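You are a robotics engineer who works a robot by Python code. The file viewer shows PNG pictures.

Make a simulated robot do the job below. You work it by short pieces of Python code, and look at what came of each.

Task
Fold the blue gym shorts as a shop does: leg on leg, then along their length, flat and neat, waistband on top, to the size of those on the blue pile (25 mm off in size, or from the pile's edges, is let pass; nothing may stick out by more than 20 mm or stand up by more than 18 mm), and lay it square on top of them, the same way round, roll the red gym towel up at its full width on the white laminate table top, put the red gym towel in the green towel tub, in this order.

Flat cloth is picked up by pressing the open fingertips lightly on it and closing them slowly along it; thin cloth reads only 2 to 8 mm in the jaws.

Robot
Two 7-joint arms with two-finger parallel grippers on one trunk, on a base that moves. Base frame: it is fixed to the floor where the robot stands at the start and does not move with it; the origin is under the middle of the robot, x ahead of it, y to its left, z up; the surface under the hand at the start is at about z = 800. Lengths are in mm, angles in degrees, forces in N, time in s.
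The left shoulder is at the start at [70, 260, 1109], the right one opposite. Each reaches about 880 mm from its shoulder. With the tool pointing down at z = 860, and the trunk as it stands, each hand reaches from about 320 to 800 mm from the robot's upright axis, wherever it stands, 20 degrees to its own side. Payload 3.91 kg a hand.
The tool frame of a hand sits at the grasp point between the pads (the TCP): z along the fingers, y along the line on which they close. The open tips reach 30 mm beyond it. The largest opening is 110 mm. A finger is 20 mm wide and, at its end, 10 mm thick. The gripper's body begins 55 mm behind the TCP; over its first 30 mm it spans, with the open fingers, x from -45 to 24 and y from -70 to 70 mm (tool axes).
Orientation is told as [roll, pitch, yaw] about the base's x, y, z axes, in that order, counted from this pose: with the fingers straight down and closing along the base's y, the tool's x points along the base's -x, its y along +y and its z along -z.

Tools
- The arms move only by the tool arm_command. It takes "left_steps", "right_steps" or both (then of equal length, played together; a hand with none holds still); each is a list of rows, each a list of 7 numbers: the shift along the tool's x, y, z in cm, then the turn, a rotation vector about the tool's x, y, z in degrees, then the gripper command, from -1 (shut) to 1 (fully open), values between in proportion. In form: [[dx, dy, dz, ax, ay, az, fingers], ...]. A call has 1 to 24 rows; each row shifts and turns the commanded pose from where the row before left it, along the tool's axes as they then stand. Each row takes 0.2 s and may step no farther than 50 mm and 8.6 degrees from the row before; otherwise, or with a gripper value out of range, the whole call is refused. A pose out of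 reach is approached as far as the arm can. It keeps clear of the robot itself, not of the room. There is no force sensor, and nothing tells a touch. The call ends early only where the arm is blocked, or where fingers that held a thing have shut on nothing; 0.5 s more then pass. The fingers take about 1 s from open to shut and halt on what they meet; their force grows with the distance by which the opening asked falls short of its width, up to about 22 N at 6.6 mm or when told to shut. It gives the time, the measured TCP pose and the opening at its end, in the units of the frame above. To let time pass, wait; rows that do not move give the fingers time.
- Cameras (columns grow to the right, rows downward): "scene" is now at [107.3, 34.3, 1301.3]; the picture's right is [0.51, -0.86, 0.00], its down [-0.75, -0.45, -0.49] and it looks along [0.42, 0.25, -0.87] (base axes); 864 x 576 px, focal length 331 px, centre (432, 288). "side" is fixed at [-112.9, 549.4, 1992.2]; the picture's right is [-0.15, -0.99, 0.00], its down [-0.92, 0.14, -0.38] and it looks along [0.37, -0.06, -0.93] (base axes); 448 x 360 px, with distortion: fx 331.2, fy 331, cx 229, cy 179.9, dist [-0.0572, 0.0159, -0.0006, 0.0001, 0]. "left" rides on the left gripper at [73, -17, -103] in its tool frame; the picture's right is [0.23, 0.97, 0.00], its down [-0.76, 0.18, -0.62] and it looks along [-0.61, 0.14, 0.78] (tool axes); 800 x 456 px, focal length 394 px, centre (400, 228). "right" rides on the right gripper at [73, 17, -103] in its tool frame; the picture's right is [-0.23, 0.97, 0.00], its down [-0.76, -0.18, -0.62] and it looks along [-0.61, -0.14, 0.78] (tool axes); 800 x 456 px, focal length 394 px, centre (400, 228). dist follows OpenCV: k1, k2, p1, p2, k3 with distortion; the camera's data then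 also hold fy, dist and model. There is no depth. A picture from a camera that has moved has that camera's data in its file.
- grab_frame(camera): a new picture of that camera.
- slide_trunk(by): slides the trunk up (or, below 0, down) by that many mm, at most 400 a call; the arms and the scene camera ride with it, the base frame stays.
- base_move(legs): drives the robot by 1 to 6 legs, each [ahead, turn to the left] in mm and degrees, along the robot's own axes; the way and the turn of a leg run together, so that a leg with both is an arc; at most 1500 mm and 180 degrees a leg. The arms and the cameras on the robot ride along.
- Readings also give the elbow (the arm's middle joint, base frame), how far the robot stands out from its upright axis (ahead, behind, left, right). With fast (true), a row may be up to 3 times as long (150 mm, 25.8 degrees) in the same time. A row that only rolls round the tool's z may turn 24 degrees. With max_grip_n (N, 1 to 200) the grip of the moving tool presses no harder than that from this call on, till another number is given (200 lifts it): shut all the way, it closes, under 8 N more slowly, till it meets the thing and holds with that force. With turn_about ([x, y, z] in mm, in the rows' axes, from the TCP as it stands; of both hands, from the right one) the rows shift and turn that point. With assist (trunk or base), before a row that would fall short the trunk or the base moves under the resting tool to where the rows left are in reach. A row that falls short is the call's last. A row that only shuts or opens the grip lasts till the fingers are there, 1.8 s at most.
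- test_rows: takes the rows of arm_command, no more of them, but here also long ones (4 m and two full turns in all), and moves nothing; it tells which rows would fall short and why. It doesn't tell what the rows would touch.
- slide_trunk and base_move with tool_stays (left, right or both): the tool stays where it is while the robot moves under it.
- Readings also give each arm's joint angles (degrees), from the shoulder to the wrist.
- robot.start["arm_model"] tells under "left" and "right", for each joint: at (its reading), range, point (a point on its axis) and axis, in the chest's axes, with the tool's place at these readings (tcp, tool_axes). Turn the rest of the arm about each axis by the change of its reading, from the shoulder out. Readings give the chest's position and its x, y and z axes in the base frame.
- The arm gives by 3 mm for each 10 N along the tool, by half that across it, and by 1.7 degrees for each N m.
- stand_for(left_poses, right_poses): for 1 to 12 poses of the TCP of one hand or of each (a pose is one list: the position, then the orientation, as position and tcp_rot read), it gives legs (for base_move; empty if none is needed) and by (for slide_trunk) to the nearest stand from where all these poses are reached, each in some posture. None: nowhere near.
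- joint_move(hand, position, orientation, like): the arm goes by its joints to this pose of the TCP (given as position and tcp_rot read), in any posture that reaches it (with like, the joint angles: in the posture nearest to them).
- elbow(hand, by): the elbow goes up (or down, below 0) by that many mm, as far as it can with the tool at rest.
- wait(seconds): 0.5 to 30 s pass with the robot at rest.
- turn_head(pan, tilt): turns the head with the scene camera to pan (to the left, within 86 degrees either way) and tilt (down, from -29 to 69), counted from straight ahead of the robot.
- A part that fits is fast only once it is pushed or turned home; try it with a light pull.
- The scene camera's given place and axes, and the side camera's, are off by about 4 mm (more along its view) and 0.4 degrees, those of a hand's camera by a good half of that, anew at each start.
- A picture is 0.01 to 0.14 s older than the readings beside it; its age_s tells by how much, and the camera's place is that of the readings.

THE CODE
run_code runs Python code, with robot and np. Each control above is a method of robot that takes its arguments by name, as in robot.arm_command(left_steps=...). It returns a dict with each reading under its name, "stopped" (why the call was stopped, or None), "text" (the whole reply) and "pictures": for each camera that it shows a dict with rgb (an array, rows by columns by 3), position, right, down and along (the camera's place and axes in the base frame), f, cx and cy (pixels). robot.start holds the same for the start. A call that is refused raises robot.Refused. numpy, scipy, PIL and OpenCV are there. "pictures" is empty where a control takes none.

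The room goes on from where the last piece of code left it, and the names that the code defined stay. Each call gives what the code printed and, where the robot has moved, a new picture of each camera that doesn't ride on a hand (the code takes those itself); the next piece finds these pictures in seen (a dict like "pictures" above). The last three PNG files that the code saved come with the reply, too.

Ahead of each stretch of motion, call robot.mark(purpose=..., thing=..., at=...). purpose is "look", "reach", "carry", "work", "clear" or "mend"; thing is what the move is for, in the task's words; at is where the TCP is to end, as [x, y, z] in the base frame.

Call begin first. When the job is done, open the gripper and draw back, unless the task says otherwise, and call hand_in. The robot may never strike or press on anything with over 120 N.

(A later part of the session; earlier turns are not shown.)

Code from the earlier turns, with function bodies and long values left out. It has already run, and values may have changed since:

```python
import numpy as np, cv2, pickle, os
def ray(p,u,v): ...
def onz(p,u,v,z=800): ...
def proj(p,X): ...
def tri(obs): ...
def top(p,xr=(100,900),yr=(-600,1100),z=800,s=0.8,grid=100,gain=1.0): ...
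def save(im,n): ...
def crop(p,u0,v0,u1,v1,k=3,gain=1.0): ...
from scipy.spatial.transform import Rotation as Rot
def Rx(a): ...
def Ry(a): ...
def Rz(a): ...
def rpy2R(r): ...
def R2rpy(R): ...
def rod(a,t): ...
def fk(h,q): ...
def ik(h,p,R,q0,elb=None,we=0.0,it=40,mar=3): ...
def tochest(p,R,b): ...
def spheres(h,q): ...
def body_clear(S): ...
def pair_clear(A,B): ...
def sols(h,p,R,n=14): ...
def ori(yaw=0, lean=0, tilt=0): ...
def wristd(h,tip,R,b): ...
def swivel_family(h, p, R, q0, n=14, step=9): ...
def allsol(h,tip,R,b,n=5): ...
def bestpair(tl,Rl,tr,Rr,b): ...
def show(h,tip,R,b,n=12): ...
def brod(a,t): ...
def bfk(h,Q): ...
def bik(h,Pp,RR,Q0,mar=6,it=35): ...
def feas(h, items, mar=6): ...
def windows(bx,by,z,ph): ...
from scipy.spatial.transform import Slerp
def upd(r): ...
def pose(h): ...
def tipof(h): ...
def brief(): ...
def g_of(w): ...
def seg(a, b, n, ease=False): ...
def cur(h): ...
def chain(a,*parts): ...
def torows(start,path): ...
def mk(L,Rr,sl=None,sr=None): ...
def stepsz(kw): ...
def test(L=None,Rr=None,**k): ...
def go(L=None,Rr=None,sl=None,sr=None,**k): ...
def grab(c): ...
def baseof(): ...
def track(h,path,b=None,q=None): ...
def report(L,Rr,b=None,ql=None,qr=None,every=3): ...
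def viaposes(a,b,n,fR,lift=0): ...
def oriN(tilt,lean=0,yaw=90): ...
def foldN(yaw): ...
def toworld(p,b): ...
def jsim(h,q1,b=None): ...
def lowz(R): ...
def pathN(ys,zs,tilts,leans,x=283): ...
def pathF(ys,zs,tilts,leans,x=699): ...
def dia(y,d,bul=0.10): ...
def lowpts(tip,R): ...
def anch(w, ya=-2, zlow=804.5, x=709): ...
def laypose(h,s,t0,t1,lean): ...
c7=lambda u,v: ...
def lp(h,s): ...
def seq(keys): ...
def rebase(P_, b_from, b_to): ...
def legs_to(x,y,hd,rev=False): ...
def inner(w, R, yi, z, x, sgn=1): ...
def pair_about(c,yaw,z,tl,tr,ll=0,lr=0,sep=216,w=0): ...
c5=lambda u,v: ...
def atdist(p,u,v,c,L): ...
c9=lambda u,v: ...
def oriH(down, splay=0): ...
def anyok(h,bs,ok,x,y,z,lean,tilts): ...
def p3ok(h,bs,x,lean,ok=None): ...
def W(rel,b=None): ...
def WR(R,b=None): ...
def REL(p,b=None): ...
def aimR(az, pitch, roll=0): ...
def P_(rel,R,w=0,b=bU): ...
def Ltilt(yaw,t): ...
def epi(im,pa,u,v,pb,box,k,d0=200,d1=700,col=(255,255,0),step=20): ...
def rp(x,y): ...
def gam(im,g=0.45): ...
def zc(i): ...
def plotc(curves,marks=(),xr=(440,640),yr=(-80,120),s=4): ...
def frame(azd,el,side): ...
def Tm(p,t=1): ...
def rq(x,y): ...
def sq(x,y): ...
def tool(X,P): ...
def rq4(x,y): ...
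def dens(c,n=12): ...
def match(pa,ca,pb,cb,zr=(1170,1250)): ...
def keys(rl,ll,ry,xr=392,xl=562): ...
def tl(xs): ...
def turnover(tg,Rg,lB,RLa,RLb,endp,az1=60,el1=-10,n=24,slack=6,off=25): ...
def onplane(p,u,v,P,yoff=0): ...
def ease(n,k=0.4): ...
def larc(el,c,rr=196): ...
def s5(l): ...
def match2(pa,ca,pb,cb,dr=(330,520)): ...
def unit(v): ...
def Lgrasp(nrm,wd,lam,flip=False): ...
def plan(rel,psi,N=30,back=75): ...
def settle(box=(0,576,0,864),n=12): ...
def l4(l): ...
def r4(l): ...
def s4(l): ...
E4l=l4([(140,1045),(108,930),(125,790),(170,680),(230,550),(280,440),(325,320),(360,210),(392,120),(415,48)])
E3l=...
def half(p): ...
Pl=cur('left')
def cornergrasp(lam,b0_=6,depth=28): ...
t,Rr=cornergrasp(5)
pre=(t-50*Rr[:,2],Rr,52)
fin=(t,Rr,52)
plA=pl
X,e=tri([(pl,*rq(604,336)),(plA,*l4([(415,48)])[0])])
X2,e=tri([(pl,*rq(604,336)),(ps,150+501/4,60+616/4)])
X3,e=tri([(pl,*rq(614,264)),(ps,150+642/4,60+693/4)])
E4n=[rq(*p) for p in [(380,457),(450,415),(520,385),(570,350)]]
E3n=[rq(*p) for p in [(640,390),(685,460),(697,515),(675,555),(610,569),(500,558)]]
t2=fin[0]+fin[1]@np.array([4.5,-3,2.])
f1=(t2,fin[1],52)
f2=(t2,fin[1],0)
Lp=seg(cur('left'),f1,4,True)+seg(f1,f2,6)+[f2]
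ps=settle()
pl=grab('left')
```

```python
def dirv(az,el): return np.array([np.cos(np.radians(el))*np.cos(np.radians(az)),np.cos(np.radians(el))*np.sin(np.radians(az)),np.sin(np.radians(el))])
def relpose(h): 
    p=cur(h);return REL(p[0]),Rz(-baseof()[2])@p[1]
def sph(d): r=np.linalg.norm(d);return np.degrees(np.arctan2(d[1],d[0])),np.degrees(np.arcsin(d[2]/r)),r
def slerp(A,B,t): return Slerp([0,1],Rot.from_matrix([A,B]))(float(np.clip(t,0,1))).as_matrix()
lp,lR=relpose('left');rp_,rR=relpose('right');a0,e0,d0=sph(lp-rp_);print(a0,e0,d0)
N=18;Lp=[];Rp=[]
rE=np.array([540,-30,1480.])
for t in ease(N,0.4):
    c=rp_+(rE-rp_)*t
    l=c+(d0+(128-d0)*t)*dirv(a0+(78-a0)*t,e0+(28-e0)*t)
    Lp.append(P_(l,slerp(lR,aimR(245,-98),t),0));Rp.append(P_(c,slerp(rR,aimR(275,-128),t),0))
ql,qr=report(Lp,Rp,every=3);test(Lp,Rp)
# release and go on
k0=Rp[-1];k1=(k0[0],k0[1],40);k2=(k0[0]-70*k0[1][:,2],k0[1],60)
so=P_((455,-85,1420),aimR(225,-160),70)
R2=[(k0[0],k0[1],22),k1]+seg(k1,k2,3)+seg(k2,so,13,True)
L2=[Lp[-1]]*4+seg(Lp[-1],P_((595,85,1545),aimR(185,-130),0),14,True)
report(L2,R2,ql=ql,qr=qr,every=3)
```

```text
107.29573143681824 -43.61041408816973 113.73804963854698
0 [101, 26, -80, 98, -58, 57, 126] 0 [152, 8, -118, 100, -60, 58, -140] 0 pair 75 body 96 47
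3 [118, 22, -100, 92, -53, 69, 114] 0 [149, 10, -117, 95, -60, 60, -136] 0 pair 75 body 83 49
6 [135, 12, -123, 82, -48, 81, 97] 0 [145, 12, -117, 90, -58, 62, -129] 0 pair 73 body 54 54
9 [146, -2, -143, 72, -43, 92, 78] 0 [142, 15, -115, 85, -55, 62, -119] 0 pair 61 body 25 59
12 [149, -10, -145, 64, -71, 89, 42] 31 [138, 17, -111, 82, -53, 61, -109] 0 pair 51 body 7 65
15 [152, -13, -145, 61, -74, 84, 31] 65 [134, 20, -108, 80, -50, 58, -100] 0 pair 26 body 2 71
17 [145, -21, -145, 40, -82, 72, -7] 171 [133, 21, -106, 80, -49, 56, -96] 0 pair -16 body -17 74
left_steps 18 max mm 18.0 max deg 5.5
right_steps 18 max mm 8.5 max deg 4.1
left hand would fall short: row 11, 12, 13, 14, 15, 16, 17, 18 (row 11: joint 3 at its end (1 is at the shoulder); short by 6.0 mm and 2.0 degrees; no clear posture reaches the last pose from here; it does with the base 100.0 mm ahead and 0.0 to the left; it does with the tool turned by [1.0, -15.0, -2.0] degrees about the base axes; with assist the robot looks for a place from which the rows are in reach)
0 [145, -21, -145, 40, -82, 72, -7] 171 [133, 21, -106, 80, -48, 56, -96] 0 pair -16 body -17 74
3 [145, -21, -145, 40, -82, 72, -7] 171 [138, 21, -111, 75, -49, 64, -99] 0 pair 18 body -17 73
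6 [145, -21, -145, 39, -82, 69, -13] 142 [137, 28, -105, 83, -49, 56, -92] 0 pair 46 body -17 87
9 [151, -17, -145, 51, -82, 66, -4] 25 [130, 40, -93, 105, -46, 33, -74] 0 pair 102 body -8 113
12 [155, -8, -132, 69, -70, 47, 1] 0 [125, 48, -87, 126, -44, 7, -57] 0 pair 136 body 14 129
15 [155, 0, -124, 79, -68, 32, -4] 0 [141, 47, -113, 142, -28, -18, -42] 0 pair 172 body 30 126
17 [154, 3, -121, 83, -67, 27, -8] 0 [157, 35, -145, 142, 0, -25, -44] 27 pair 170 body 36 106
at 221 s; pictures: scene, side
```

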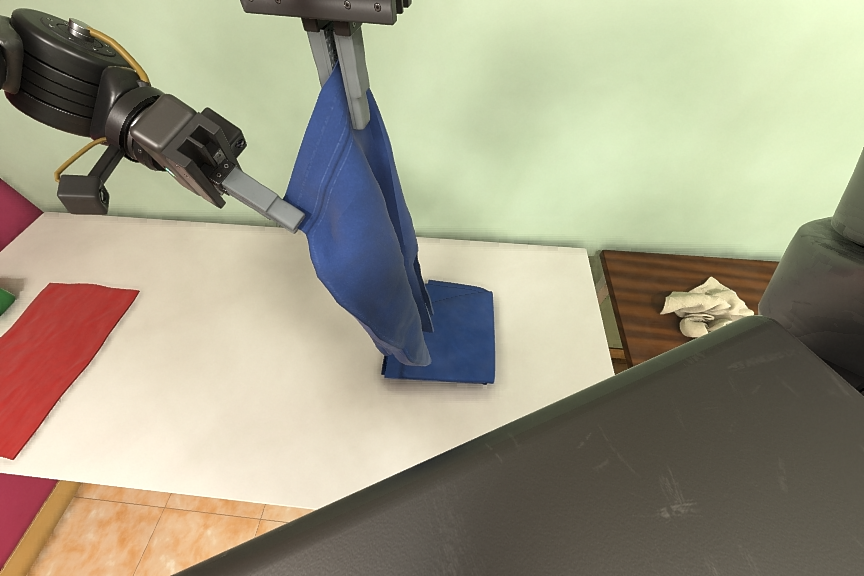

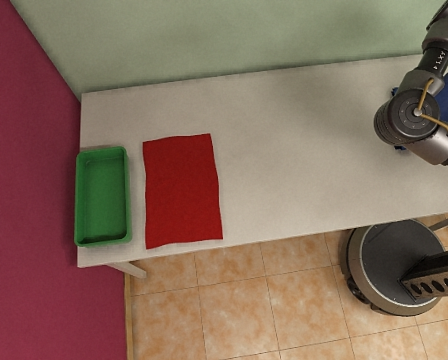

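```python
def trial(rE,al,el,RLe,RRe,lF,RLf,sop,RRf,N=16,N2=14,dd=128):
    Lp=[];Rp=[]
    for t in ease(N,0.4):
        c=rp_+(np.array(rE)-rp_)*t
        l=c+(d0+(dd-d0)*t)*dirv(a0+(al-a0)*t,e0+(el-e0)*t)
        Lp.append(P_(l,slerp(lR,RLe,t),0));Rp.append(P_(c,slerp(rR,RRe,t),0))
    ql,qr=report(Lp,Rp,every=3)
    k0=Rp[-1];k1=(k0[0],k0[1],40);k2=(k0[0]-70*k0[1][:,2],k0[1],60)
    so=P_(sop,RRf,70)
    R2=[(k0[0],k0[1],22),k1]+seg(k1,k2,3)+seg(k2,so,N2-1,True)
    L2=[Lp[-1]]*4+seg(Lp[-1],P_(lF,RLf,0),N2,True)
    print('--');ql,qr=report(L2,R2,ql=ql,qr=qr,every=3)
    return Lp,Rp,L2,R2,ql,qr
T1=trial((520,10,1440),70,10,aimR(235,-98),aimR(270,-128),(640,110,1520),aimR(175,-145),(520,-60,1385),aimR(225,-160))
```

```text
0 [101, 26, -81, 98, -58, 57, 125] 0 [152, 8, -118, 100, -59, 58, -139] 0 pair 75 body 96 47
3 [120, 21, -104, 91, -53, 70, 108] 0 [147, 10, -115, 96, -59, 58, -131] 0 pair 76 body 80 50
6 [136, 9, -128, 83, -50, 80, 84] 0 [142, 13, -112, 92, -56, 57, -119] 0 pair 76 body 50 56
9 [144, -3, -143, 74, -60, 84, 51] 0 [137, 17, -107, 91, -53, 53, -105] 0 pair 69 body 23 64
12 [143, -9, -145, 62, -82, 77, 16] 3 [132, 20, -103, 90, -50, 47, -93] 0 pair 59 body 9 71
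15 [147, -8, -143, 65, -74, 67, 17] 0 [128, 21, -99, 91, -47, 42, -84] 0 pair 51 body 12 76
--
0 [146, -8, -142, 64, -77, 66, 15] 0 [128, 21, -99, 91, -47, 42, -84] 0 pair 51 body 12 76
3 [147, -8, -143, 65, -74, 67, 17] 0 [132, 23, -101, 88, -49, 48, -86] 0 pair 76 body 12 79
6 [148, -4, -136, 70, -73, 54, 16] 0 [132, 29, -98, 93, -48, 43, -81] 0 pair 89 body 19 90
9 [151, 0, -129, 80, -68, 38, 13] 0 [126, 37, -93, 109, -45, 23, -70] 0 pair 105 body 29 108
12 [150, 7, -122, 89, -65, 20, 5] 0 [119, 42, -90, 123, -42, 0, -59] 0 pair 130 body 43 120
15 [148, 13, -117, 96, -63, 5, -5] 0 [113, 44, -89, 134, -42, -23, -50] 0 pair 162 body 56 124
17 [146, 16, -114, 99, -62, -2, -11] 0 [112, 43, -91, 138, -41, -33, -46] 0 pair 178 body 62 123
at 221 s; pictures: none, as the robot has not moved
```

```python
T1=trial((490,15,1430),68,4,aimR(232,-104),aimR(268,-130),(640,110,1520),aimR(175,-145),(515,-70,1385),aimR(225,-160))
Lp,Rp,L2,R2,ql,qr=T1
test(Lp,Rp)
kw=mk(L2,R2,Lp[-1],Rp[-1]);stepsz(kw)
```

```text
0 [101, 26, -81, 98, -58, 57, 125] 0 [152, 8, -117, 100, -59, 58, -138] 0 pair 75 body 96 47
3 [120, 21, -105, 92, -53, 69, 107] 0 [147, 11, -113, 97, -59, 57, -129] 0 pair 74 body 79 52
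6 [137, 9, -127, 86, -51, 78, 83] 0 [141, 15, -109, 96, -56, 54, -115] 0 pair 75 body 49 61
9 [144, -1, -136, 80, -65, 76, 51] 0 [135, 20, -104, 97, -52, 48, -99] 0 pair 66 body 26 70
12 [148, -3, -137, 80, -69, 65, 36] 0 [130, 23, -99, 99, -48, 41, -86] 0 pair 49 body 21 79
15 [150, -2, -134, 83, -70, 54, 30] 0 [126, 25, -95, 101, -46, 34, -76] 0 pair 45 body 25 84
--
0 [150, -2, -134, 82, -70, 53, 30] 0 [126, 25, -95, 101, -46, 34, -76] 0 pair 45 body 25 84
3 [150, -2, -134, 82, -70, 53, 30] 0 [130, 28, -95, 99, -49, 41, -78] 0 pair 61 body 25 88
6 [151, -1, -131, 85, -69, 45, 25] 0 [130, 32, -93, 103, -48, 36, -75] 0 pair 80 body 27 98
9 [152, 2, -126, 89, -68, 32, 17] 0 [125, 39, -90, 115, -45, 19, -65] 0 pair 110 body 34 113
12 [151, 7, -121, 94, -66, 16, 7] 0 [118, 44, -88, 127, -43, -3, -56] 0 pair 138 body 45 123
15 [148, 13, -117, 98, -63, 4, -5] 0 [113, 46, -89, 136, -42, -23, -49] 0 pair 172 body 56 126
17 [146, 16, -114, 99, -62, -2, -11] 0 [112, 45, -92, 139, -40, -32, -47] 0 pair 188 body 62 126
left_steps 16 max mm 14.5 max deg 7.1
right_steps 16 max mm 7.1 max deg 5.1
every row is in reach
left_steps 18 max mm 9.5 max deg 6.2
right_steps 18 max mm 23.3 max deg 5.0
at 221 s; pictures: scene, side
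```

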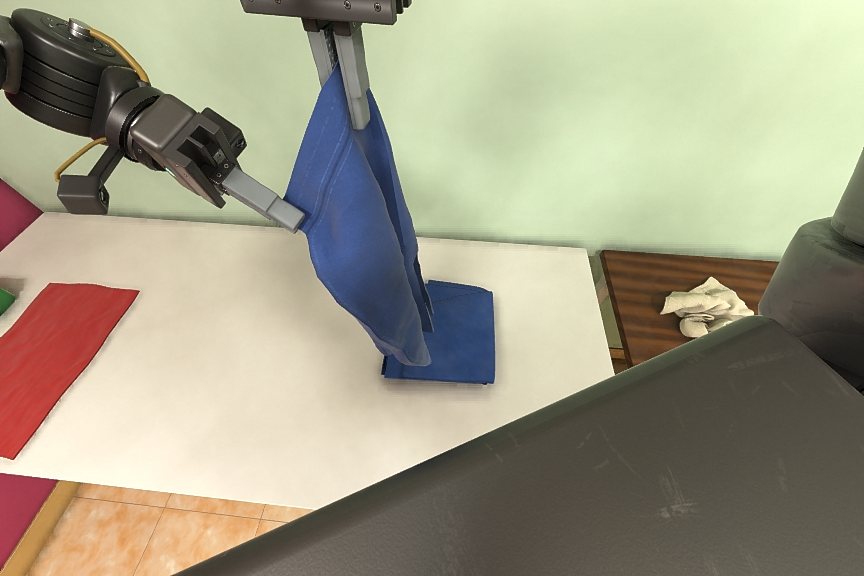

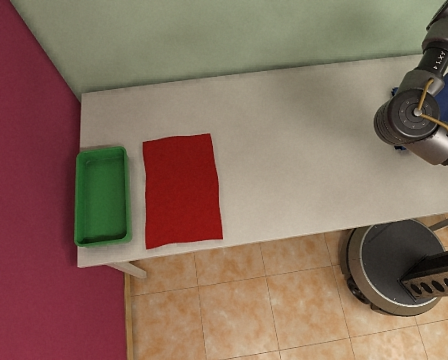

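```python
robot.mark(purpose='mend',thing='blue gym shorts',at=[float(x) for x in Lp[-1][0]-30*Lp[-1][1][:,2]])
r=go(Lp,Rp)
ps=grab('scene'); pr=grab('right'); pl=grab('left')
save(crop(ps,120,0,480,400,2,1.5),'a_scene.png'); save(gam(pr['rgb'],0.6),'a_right.png'); save(gam(pl['rgb'],0.6),'a_left.png')
```

```text
left tip - aim [ 0.6 -1.7 -0.7]
right tip - aim [ 0.7 -0.6  1.1]
t 225.0 stopped None base [3.4, -404.4, 27.6] chest z 1399.2
  left tip [ 418.9  -38.7 1438.3] rot [-0.1, 13.9, -100.5] w 3.0 q [150.4, -2.5, -135.4, 82.8, -67.6, 54.4, 30.6]
  right tip [ 431.3 -164.7 1431.1] rot [0.1, 40.0, -64.5] w 5.8 q [127.6, 24.6, -97.6, 100.8, -43.5, 35.0, -75.5]
at 226 s; pictures: scene, side, a_scene.png, a_right.png, a_left.png
```

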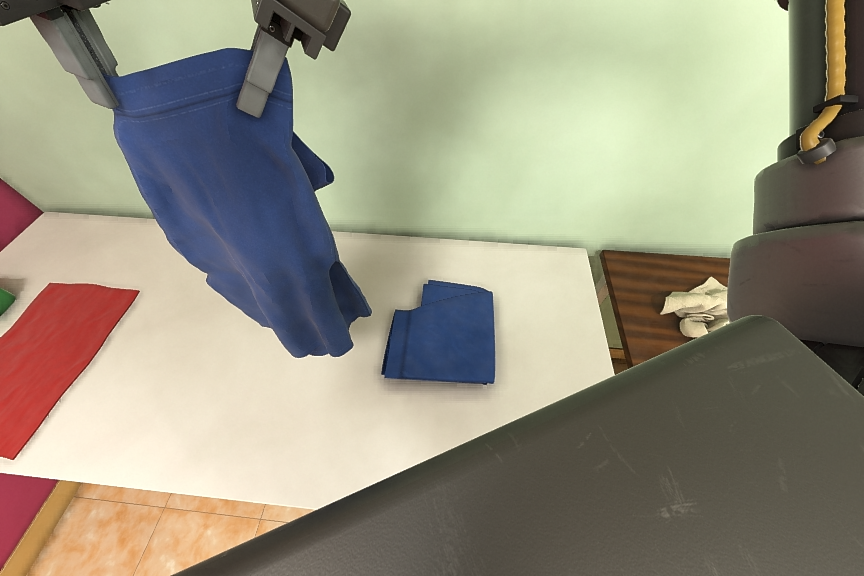

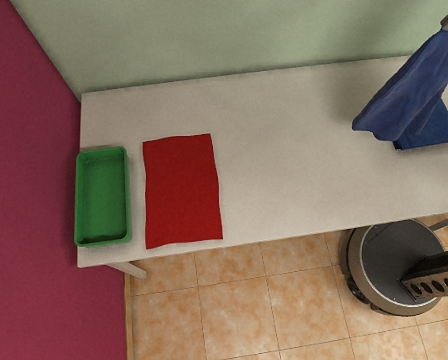

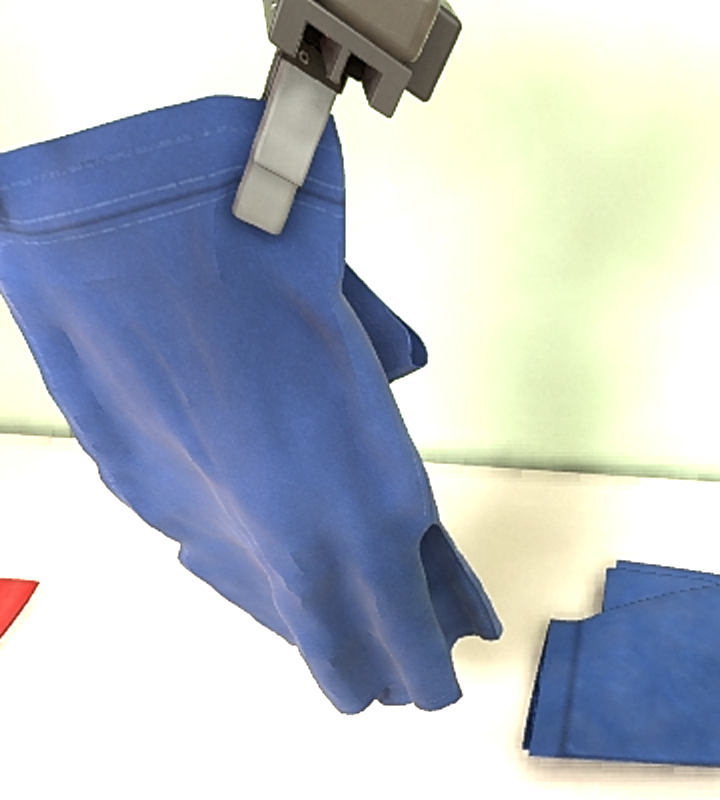

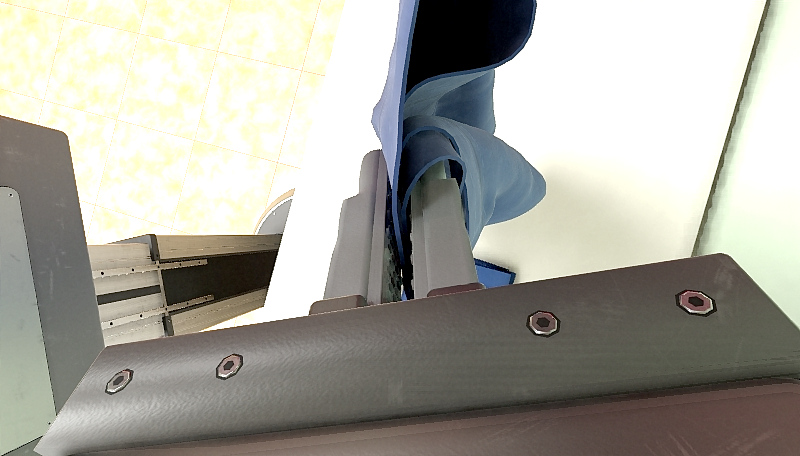

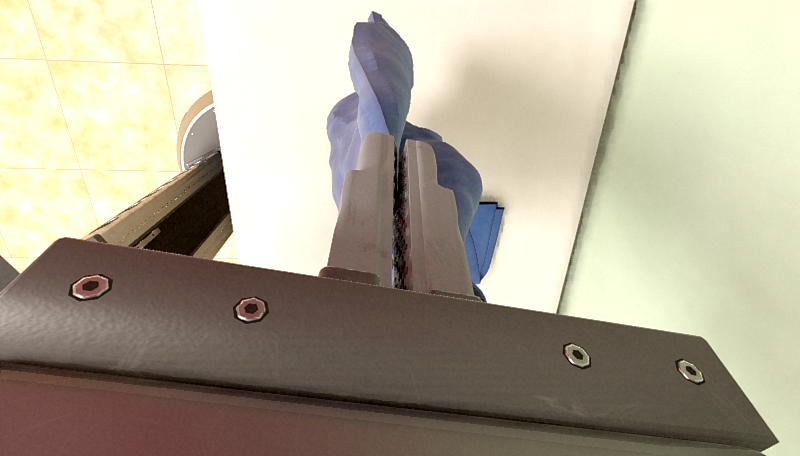

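```python
lp,lR=relpose('left');rp_,rR=relpose('right');print(lp,rp_,sph(lp-rp_))
lF=np.array([635,115,1525.]);RLf=aimR(180,-145)
N=22
tl_=np.interp(np.arange(1,N+1),[0,1,7,14,18,N],[0,0.04,0.55,0.9,1,1])
tr_=np.interp(np.arange(1,N+1),[0,1,7,14,18,N],[0,0.02,0.25,0.8,1,1])
Lp=[P_(lp+(lF-lp)*a_,slerp(lR,RLf,b_),0) for a_,b_ in zip(tl_,tr_)]
Rp=[]
for i in range(7):
    t=(i+1)/7
    Rp.append(P_(REL(Lp[i][0])-(128-8*t)*dirv(68-8*t,4+34*t),slerp(rR,aimR(258,-158),t),0))
k0=Rp[-1];k1=(k0[0],k0[1],42);k2=(k0[0]-65*k0[1][:,2],k0[1],60)
so=P_((510,-70,1385),aimR(225,-165),70)
Rp+=[(k0[0],k0[1],22),k1]+seg(k1,k2,3)+seg(k2,so,10,True)
report(Lp,Rp,every=2);test(Lp,Rp)
```

```text
[ 537.60914975  131.59900083 1438.27854991] [ 490.31165714   14.18205442 1431.11870171] (np.float64(68.05960675257418), np.float64(3.2372877523023327), np.float64(126.78744235310235))
0 [150, -2, -134, 82, -70, 53, 28] 0 [124, 27, -96, 104, -41, 30, -74] 0 pair 53 body 23 90
2 [150, -4, -135, 78, -70, 52, 23] 0 [118, 31, -92, 107, -37, 22, -74] 0 pair 57 body 20 99
4 [150, -5, -135, 75, -71, 50, 18] 0 [111, 33, -90, 108, -33, 15, -75] 0 pair 63 body 18 105
6 [150, -6, -136, 72, -71, 48, 13] 0 [105, 33, -87, 108, -28, 9, -77] 0 pair 71 body 16 108
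8 [151, -2, -131, 78, -69, 37, 11] 0 [104, 33, -85, 108, -29, 9, -78] 0 pair 67 body 24 108
10 [151, 1, -127, 84, -68, 27, 8] 0 [105, 39, -83, 111, -31, 12, -77] 0 pair 100 body 32 117
12 [151, 5, -123, 89, -66, 17, 4] 0 [104, 43, -81, 114, -32, 11, -76] 0 pair 123 body 40 123
14 [150, 9, -120, 93, -65, 9, 0] 0 [103, 45, -80, 121, -33, 2, -72] 0 pair 139 body 47 127
16 [149, 12, -118, 96, -65, 3, -4] 0 [101, 47, -79, 128, -34, -11, -67] 0 pair 158 body 53 130
18 [148, 13, -116, 98, -64, 0, -6] 0 [101, 48, -80, 135, -36, -24, -61] 0 pair 177 body 57 132
20 [148, 13, -116, 98, -64, 0, -6] 0 [104, 48, -85, 140, -37, -35, -55] 0 pair 191 body 57 131
21 [148, 13, -116, 98, -65, 0, -6] 0 [109, 47, -93, 141, -33, -39, -53] 0 pair 196 body 57 130
left_steps 22 max mm 10.4 max deg 5.1
right_steps 22 max mm 21.7 max deg 4.2
every row is in reach
at 228 s; pictures: scene, side
```

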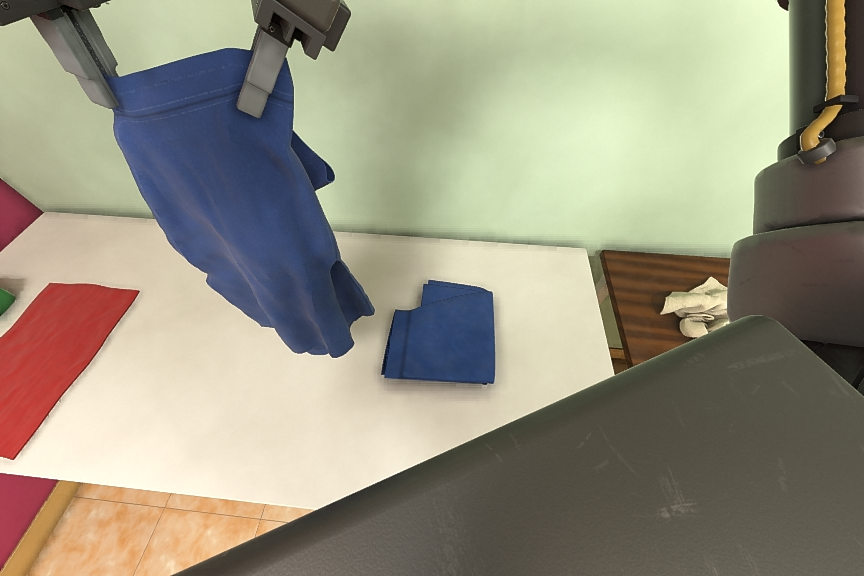

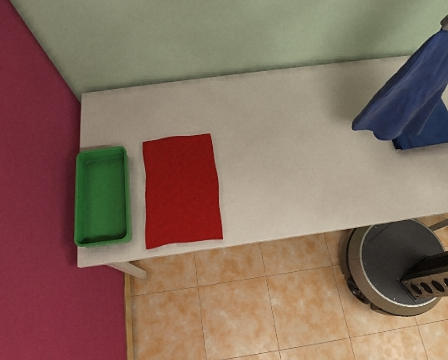

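```python
robot.mark(purpose='mend',thing='blue gym shorts',at=[float(x) for x in Lp[-1][0]-30*Lp[-1][1][:,2]])
r=go(Lp,Rp)
```

```text
left tip - aim [-0.4  1.6  0.1]
right tip - aim [-0.2 -0.5 -0.1]
t 232.4 stopped None base [3.4, -404.4, 27.6] chest z 1399.2
  left tip [ 512.5   -6.7 1525.1] rot [0.0, 55.1, -152.2] w 3.0 q [151.1, 11.9, -121.6, 98.6, -59.4, 1.5, -4.4]
  right tip [ 487.6 -230.6 1384.9] rot [-0.7, 75.2, -108.2] w 69.6 q [110.5, 47.3, -95.6, 141.2, -30.2, -39.0, -54.2]
at 233 s; pictures: scene, side
```

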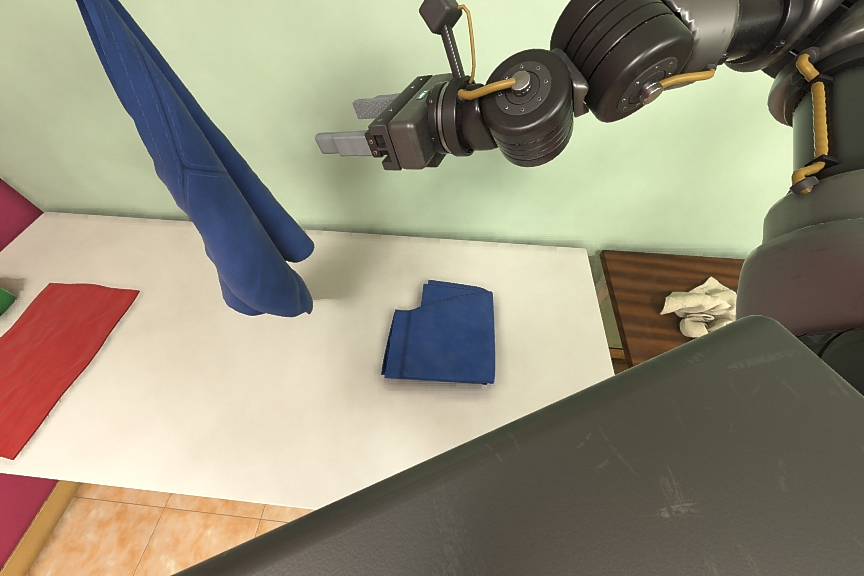

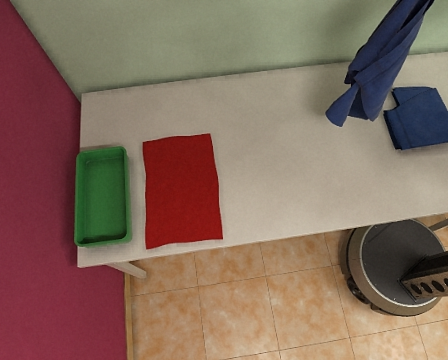

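```python
ps=settle(); pr=grab('right'); pl=grab('left')
save(crop(ps,120,0,480,400,2,1.5),'a_scene.png'); save(gam(pr['rgb'],0.6),'a_right.png'); save(gam(pl['rgb'],0.6),'a_left.png')
```

```text
at 237 s; pictures: a_scene.png, a_right.png, a_left.png
```

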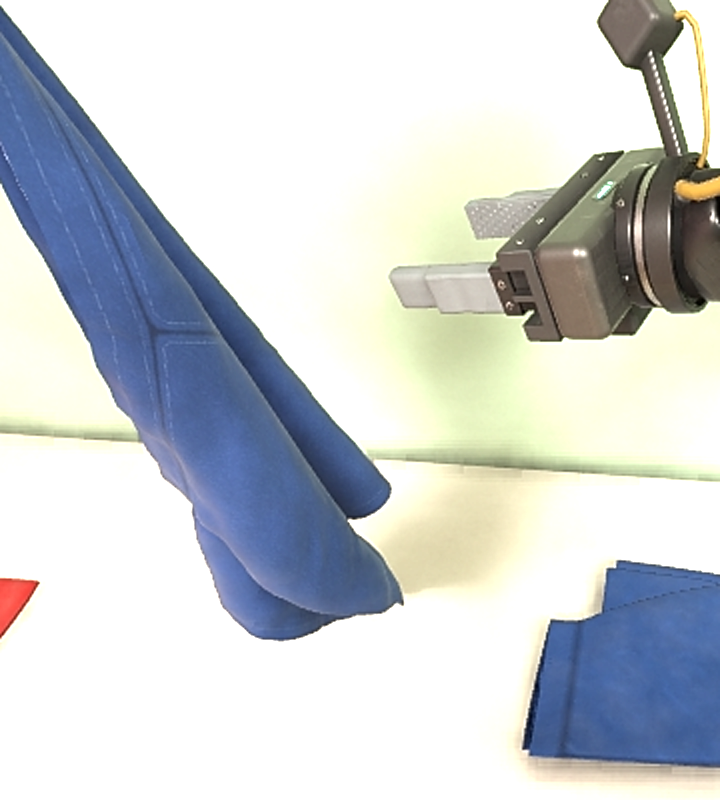

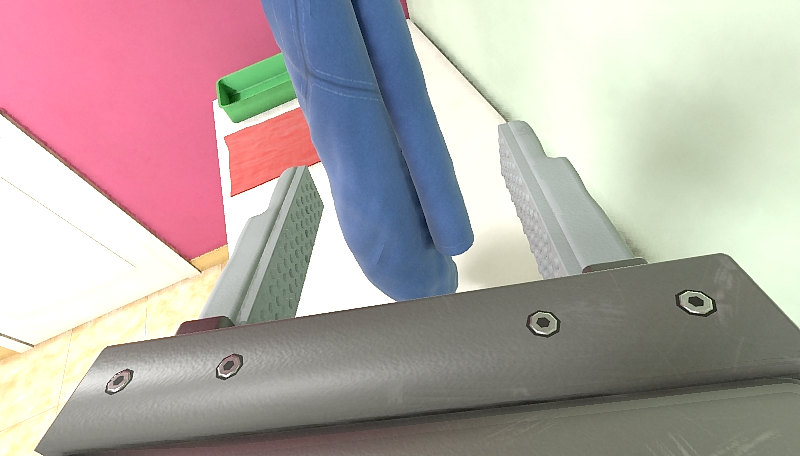

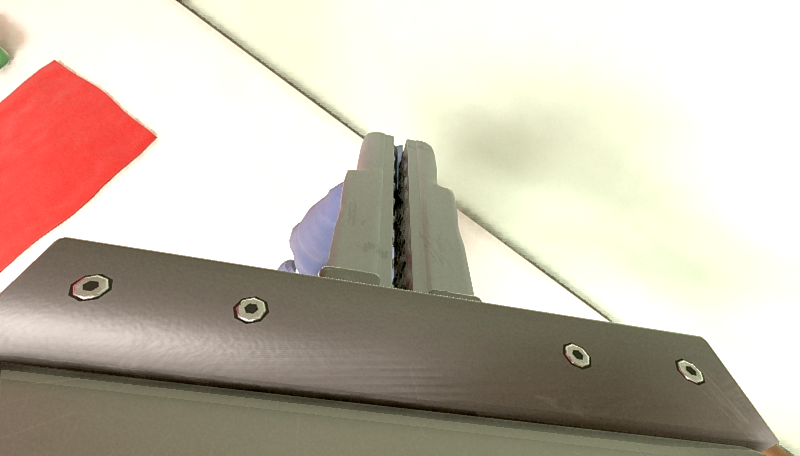

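```python
pd=grab('side')
save(crop(pd,310,0,448,140,7,1.5),'a_side.png');save(crop(ps,70,0,290,290,4,1.6),'a_scene.png');save(gam(crop(pr,240,0,440,220,4),0.7),'a_right.png')
X,e=tri([(ps,198,167.5),(pr,306,74)]);print(REL(X).round(),e,np.linalg.norm(X-tipof('left')),REL(tipof('left')))
X,e=tri([(ps,227.5,168),(pr,381,99)]);print(REL(X).round(),e)
```

```text
[ 583.  114. 1331.] [2.0, 2.0] 201.0167329554912 [ 635.3763393   116.57355031 1525.1356238 ]
[ 630.   91. 1288.] [7.5, 7.5]
at 241 s; pictures: a_side.png, a_scene.png, a_right.png
```

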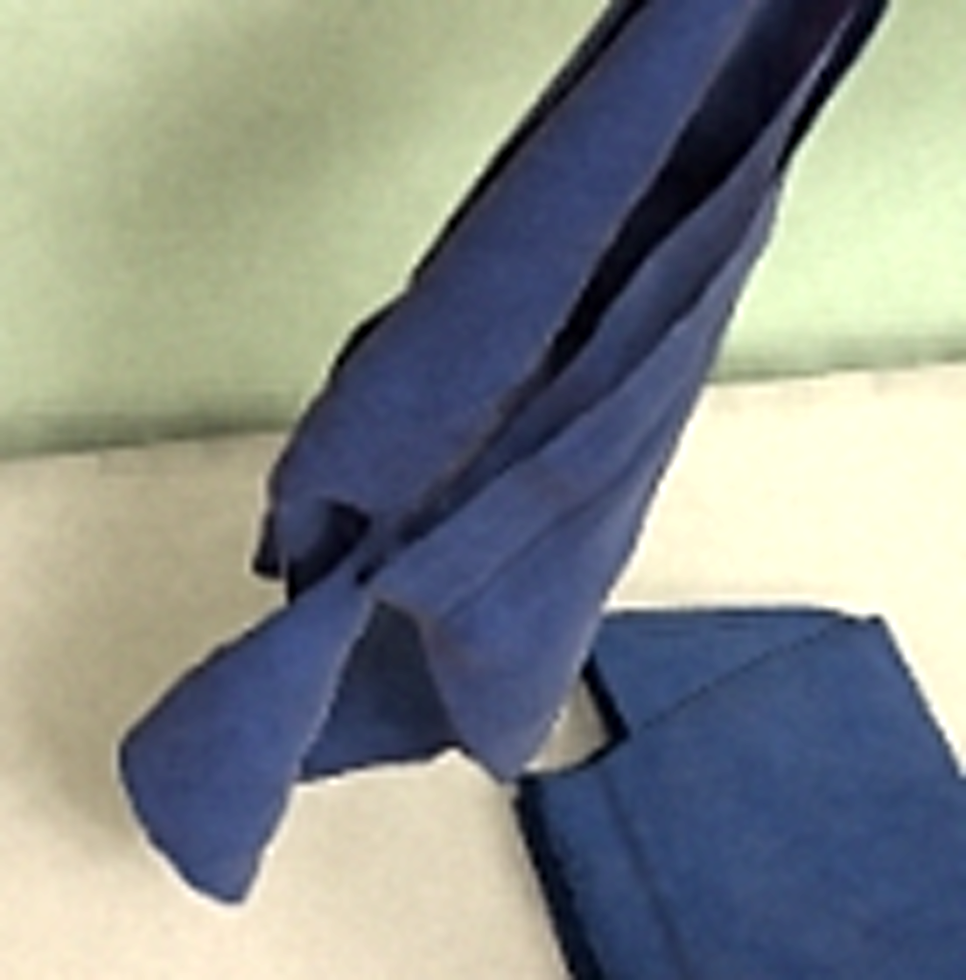

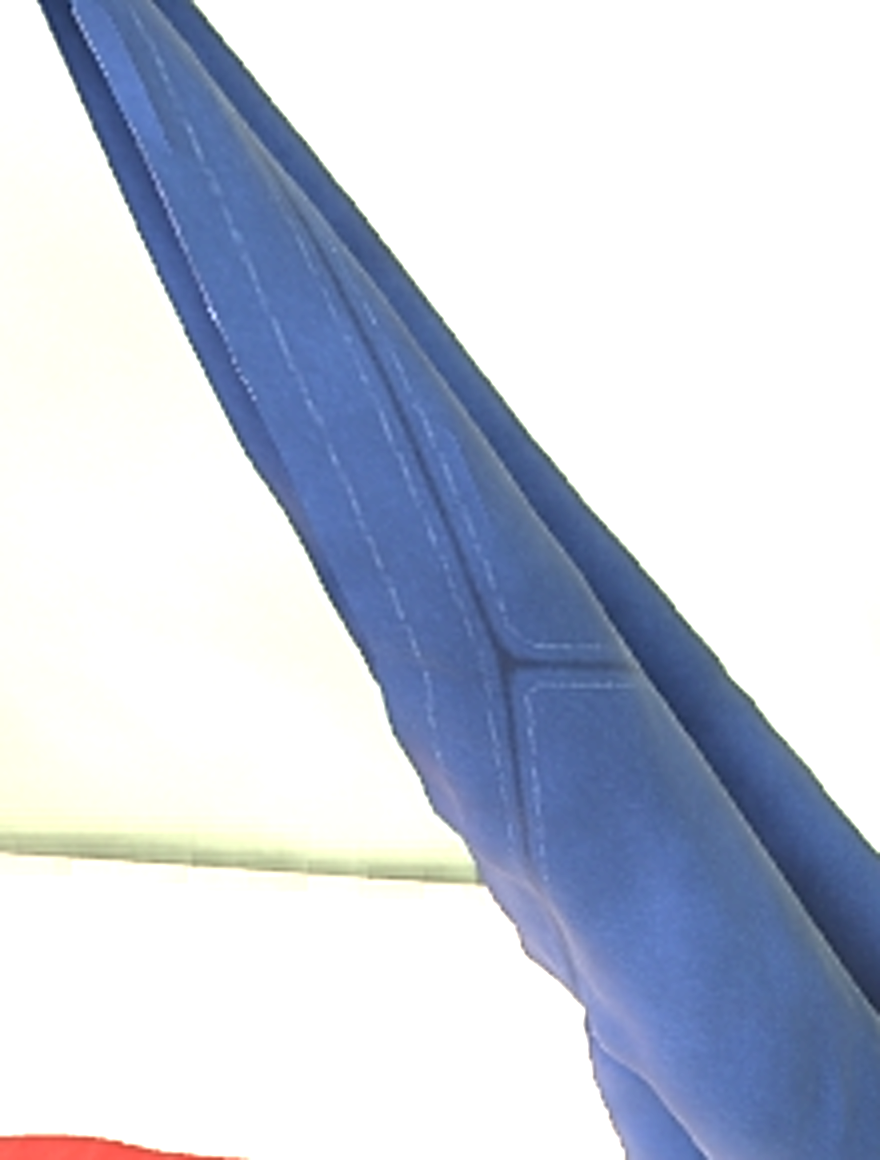

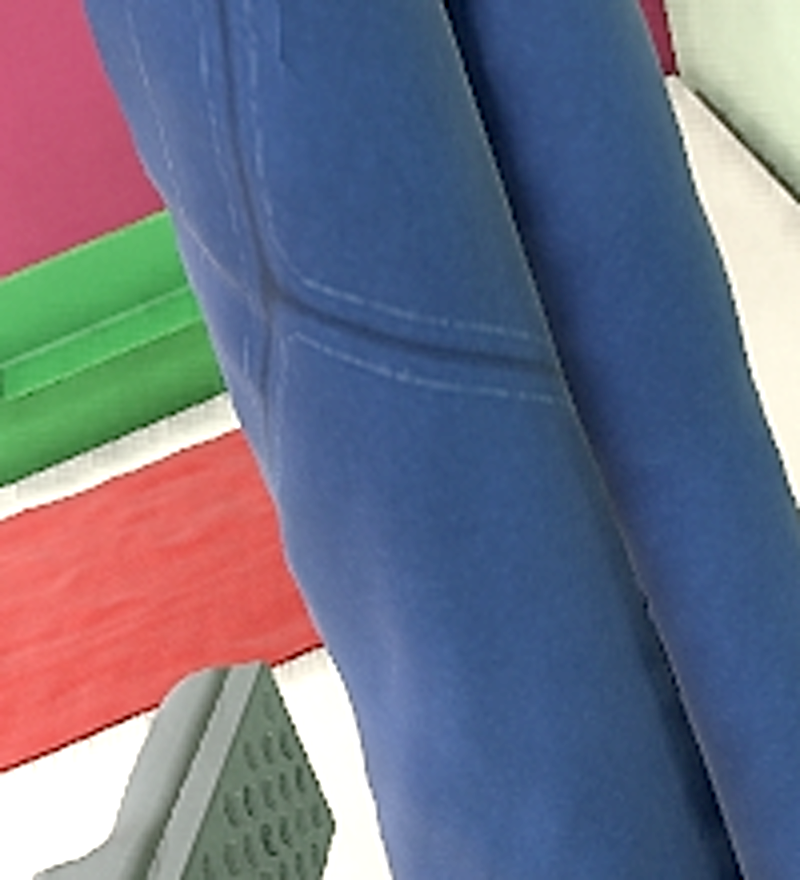

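```python
b0=baseof()
AZ=np.arange(-90,131,10)
print('az            ',''.join('|' if a%50==0 else ' ' for a in AZ))
for x,y in [(640,110),(640,20),(640,-70),(700,20),(700,-70),(560,20)]:
    for pit in (-35,0):
        ok=feas('left',[(W((x,y,1520)),WR(aimR(a,pit,180)),b0) for a in AZ]);print('L',x,y,pit,' '*(9-len('%d%d%d'%(x,y,pit))),''.join('#' if o else '.' for o in ok),AZ[ok].max() if ok.any() else '')
    for pit in (-20,15):
        ok=feas('right',[(W((x-40,y,1325)),WR(aimR(a,pit,180)),b0) for a in AZ]);print('R',x,y,pit,' '*(9-len('%d%d%d'%(x,y,pit))),''.join('#' if o else '.' for o in ok),AZ[ok].min() if ok.any() else '')
```

```text
az                 |    |    |    |   
L 640 110 -35  ############........... 20
L 640 110 0    ###########............ 10
R 640 110 -20  ...........###########. 20
R 640 110 15   ..........############. 10
L 640 20 -35   ###########............ 10
L 640 20 0     ##########............. 0
R 640 20 -20   ..........############# 10
R 640 20 15    ..........############. 10
L 640 -70 -35  #########.............. -10
L 640 -70 0    ###########............ 10
R 640 -70 -20  .........############## 0
R 640 -70 15   ...........###########. 20
L 700 20 -35   ##########............. 0
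L 700 20 0     ###########............ 10
R 700 20 -20   ........#############.. -10
R 700 20 15    .........############.. 0
L 700 -70 -35  .########.............. -10
L 700 -70 0    ############........... 20
R 700 -70 -20  ........#############.. -10
R 700 -70 15   .........############.. 0
L 560 20 -35   ###########............ 10
L 560 20 0     #########.............. -10
R 560 20 -20   ............########### 30
R 560 20 15    .............########## 40
at 241 s; pictures: none, as the robot has not moved
```

```python
print((aimR(0,-35,180)-Rz(-27.6)@cur('left')[1]).round(2)); print(aimR(0,-20,90).round(2),aimR(0,-20,270).round(2))
lp,lR=relpose('left');rp_,rR=relpose('right')
N=16
for ro in (180-105,180+105):
    Rt=aimR(0,-22,ro)
    if Rt[1,0]>0: RLt=Rt;print('roll',ro)
Lp=seg(cur('left'),P_((695,45,1520),RLt,0),N,True)
Rp=seg(cur('right'),P_((540,-75,1365),aimR(28,-15,180),70),N,True)
report(Lp,Rp,every=3);test(Lp,Rp)
```

```text
[[ 0. -0. -0.]
 [-0. -0. -0.]
 [-0. -0. -0.]]
[[-0.   -0.34  0.94]
 [-1.    0.    0.  ]
 [-0.   -0.94 -0.34]] [[ 0.    0.34  0.94]
 [ 1.   -0.    0.  ]
 [ 0.    0.94 -0.34]]
roll 285
0 [148, 13, -117, 98, -63, -1, -2] 0 [116, 46, -103, 141, -25, -40, -54] 0 pair 198 body 56 128
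3 [146, 13, -114, 97, -64, -4, 14] 0 [124, 43, -116, 142, -17, -45, -53] 0 pair 199 body 56 120
6 [143, 12, -113, 96, -63, -9, 37] 0 [128, 38, -122, 142, -16, -50, -48] 0 pair 199 body 53 112
9 [141, 10, -113, 94, -63, -14, 62] 0 [131, 33, -126, 142, -18, -55, -40] 0 pair 175 body 48 102
12 [140, 6, -113, 92, -64, -17, 85] 0 [133, 28, -128, 141, -23, -58, -29] 0 pair 155 body 41 91
15 [139, 4, -114, 89, -64, -18, 100] 0 [135, 24, -129, 141, -29, -60, -20] 0 pair 140 body 34 82
left_steps 16 max mm 7.2 max deg 8.2
right_steps 16 max mm 2.5 max deg 1.3
every row is in reach
at 242 s; pictures: scene, side
```

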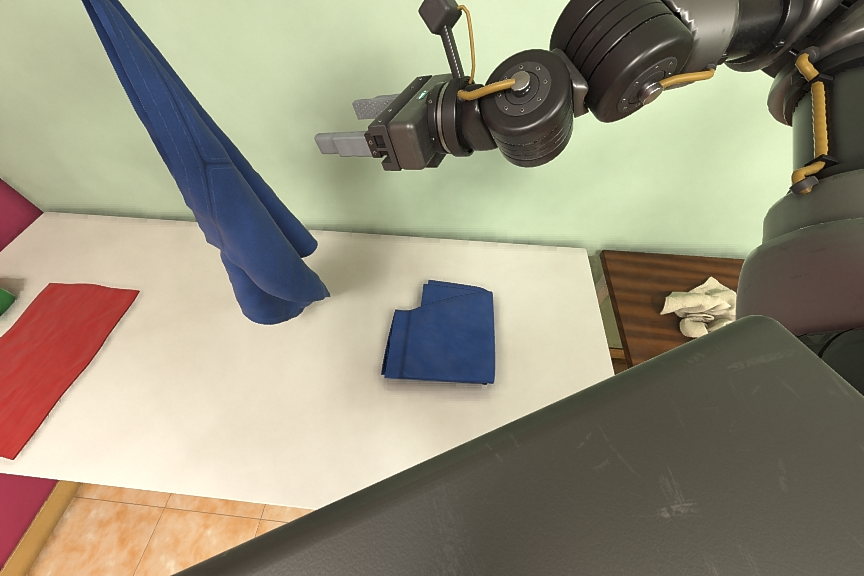

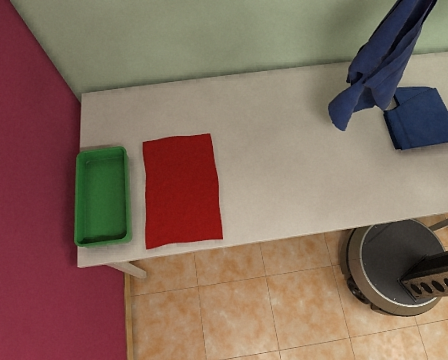

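```python
robot.mark(purpose='mend',thing='blue gym shorts',at=[float(x) for x in Lp[-1][0]-30*Lp[-1][1][:,2]])
r=go(Lp,Rp)
def rest(maxn=25):
    import time
    prev=grab('scene')
    for i in range(maxn):
        time.sleep(0.4)
        p=grab('scene'); d=(np.abs(p['rgb'].astype(int)-prev['rgb'].astype(int)).max(2)>40).sum(); prev=p
        if d<3: break
    print('rest',i,d);return p
```

```text
left tip - aim [-0.1 -0.6 -0.2]
right tip - aim [ 0.1  0.1 -0.4]
t 246.1 stopped None base [3.4, -404.4, 27.6] chest z 1398.9
  left tip [ 598.3  -43.1 1519.8] rot [67.3, -14.0, -56.9] w 3.2 q [135.5, 5.4, -107.8, 88.0, -69.0, -21.7, 97.2]
  right tip [ 516.8 -220.6 1364.6] rot [0.6, 74.8, -123.6] w 69.6 q [125.4, 27.9, -113.3, 141.3, -48.4, -58.7, -14.3]
at 246 s; pictures: scene, side
```

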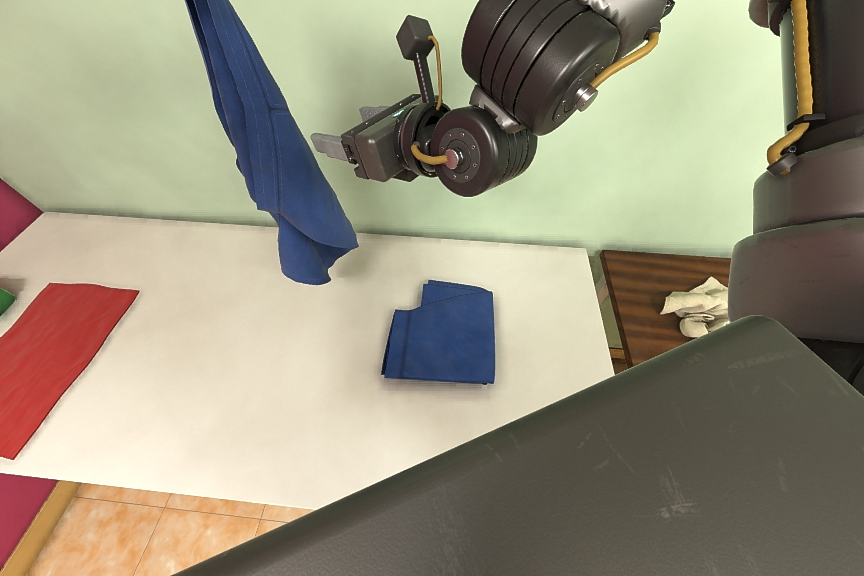

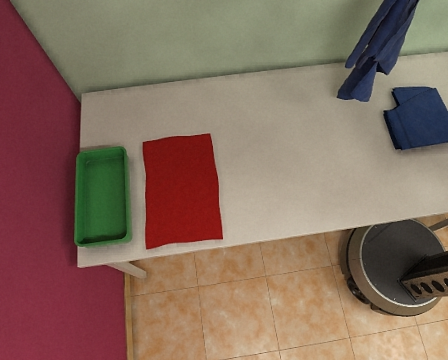

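```python
ps=rest(); pr=grab('right'); pl=grab('left')
save(crop(ps,120,0,480,400,2,1.5),'a_scene.png'); save(gam(pr['rgb'],0.6),'a_right.png'); save(gam(pl['rgb'],0.6),'a_left.png')
```

```text
rest 4 0
at 250 s; pictures: a_scene.png, a_right.png, a_left.png
```

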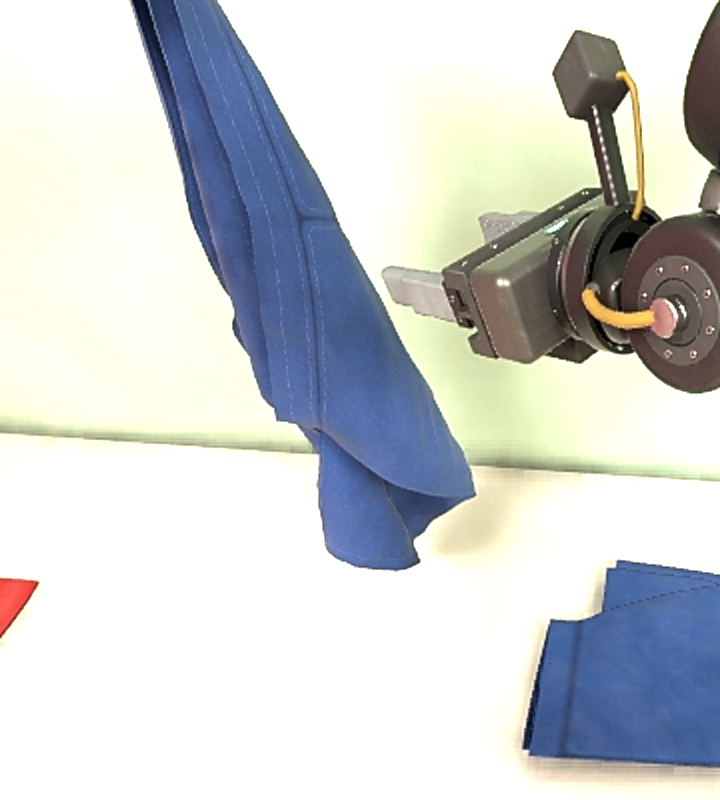

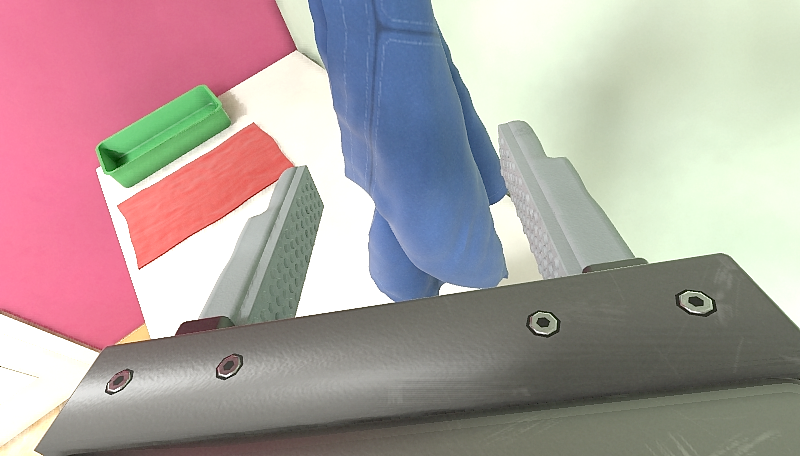

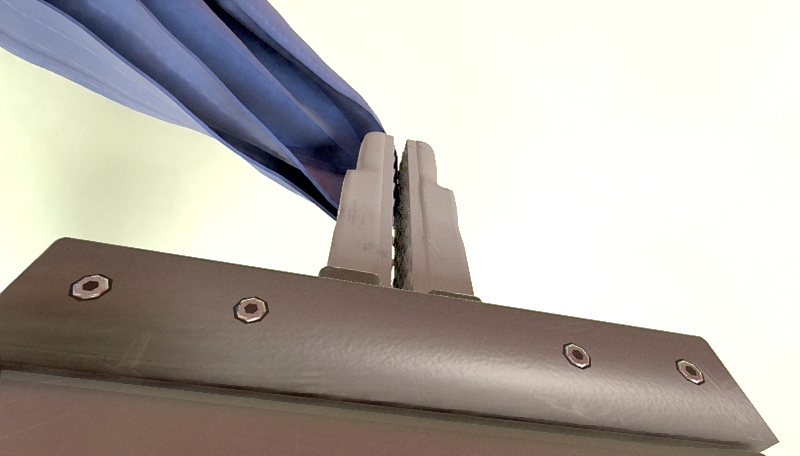

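```python
save(crop(ps,170,0,340,240,5,1.7),'a_scene.png');save(gam(crop(pr,290,0,470,220,4),0.7),'a_right.png');save(gam(crop(pl,0,0,400,230,3),0.6),'a_left.png')
X,e=tri([(ps,271,110.5),(pr,380,28)]);print(REL(X).round(),e,np.linalg.norm(X-tipof('left')),REL(tipof('left')))
print(proj(pl,X))
```

```text
[ 673.    6. 1342.] [1.7, 1.7] 182.69046602491395 [ 694.58911859   44.53530943 1519.76671049]
[-24.96708253   1.7653172 ]
at 250 s; pictures: a_scene.png, a_right.png, a_left.png
```

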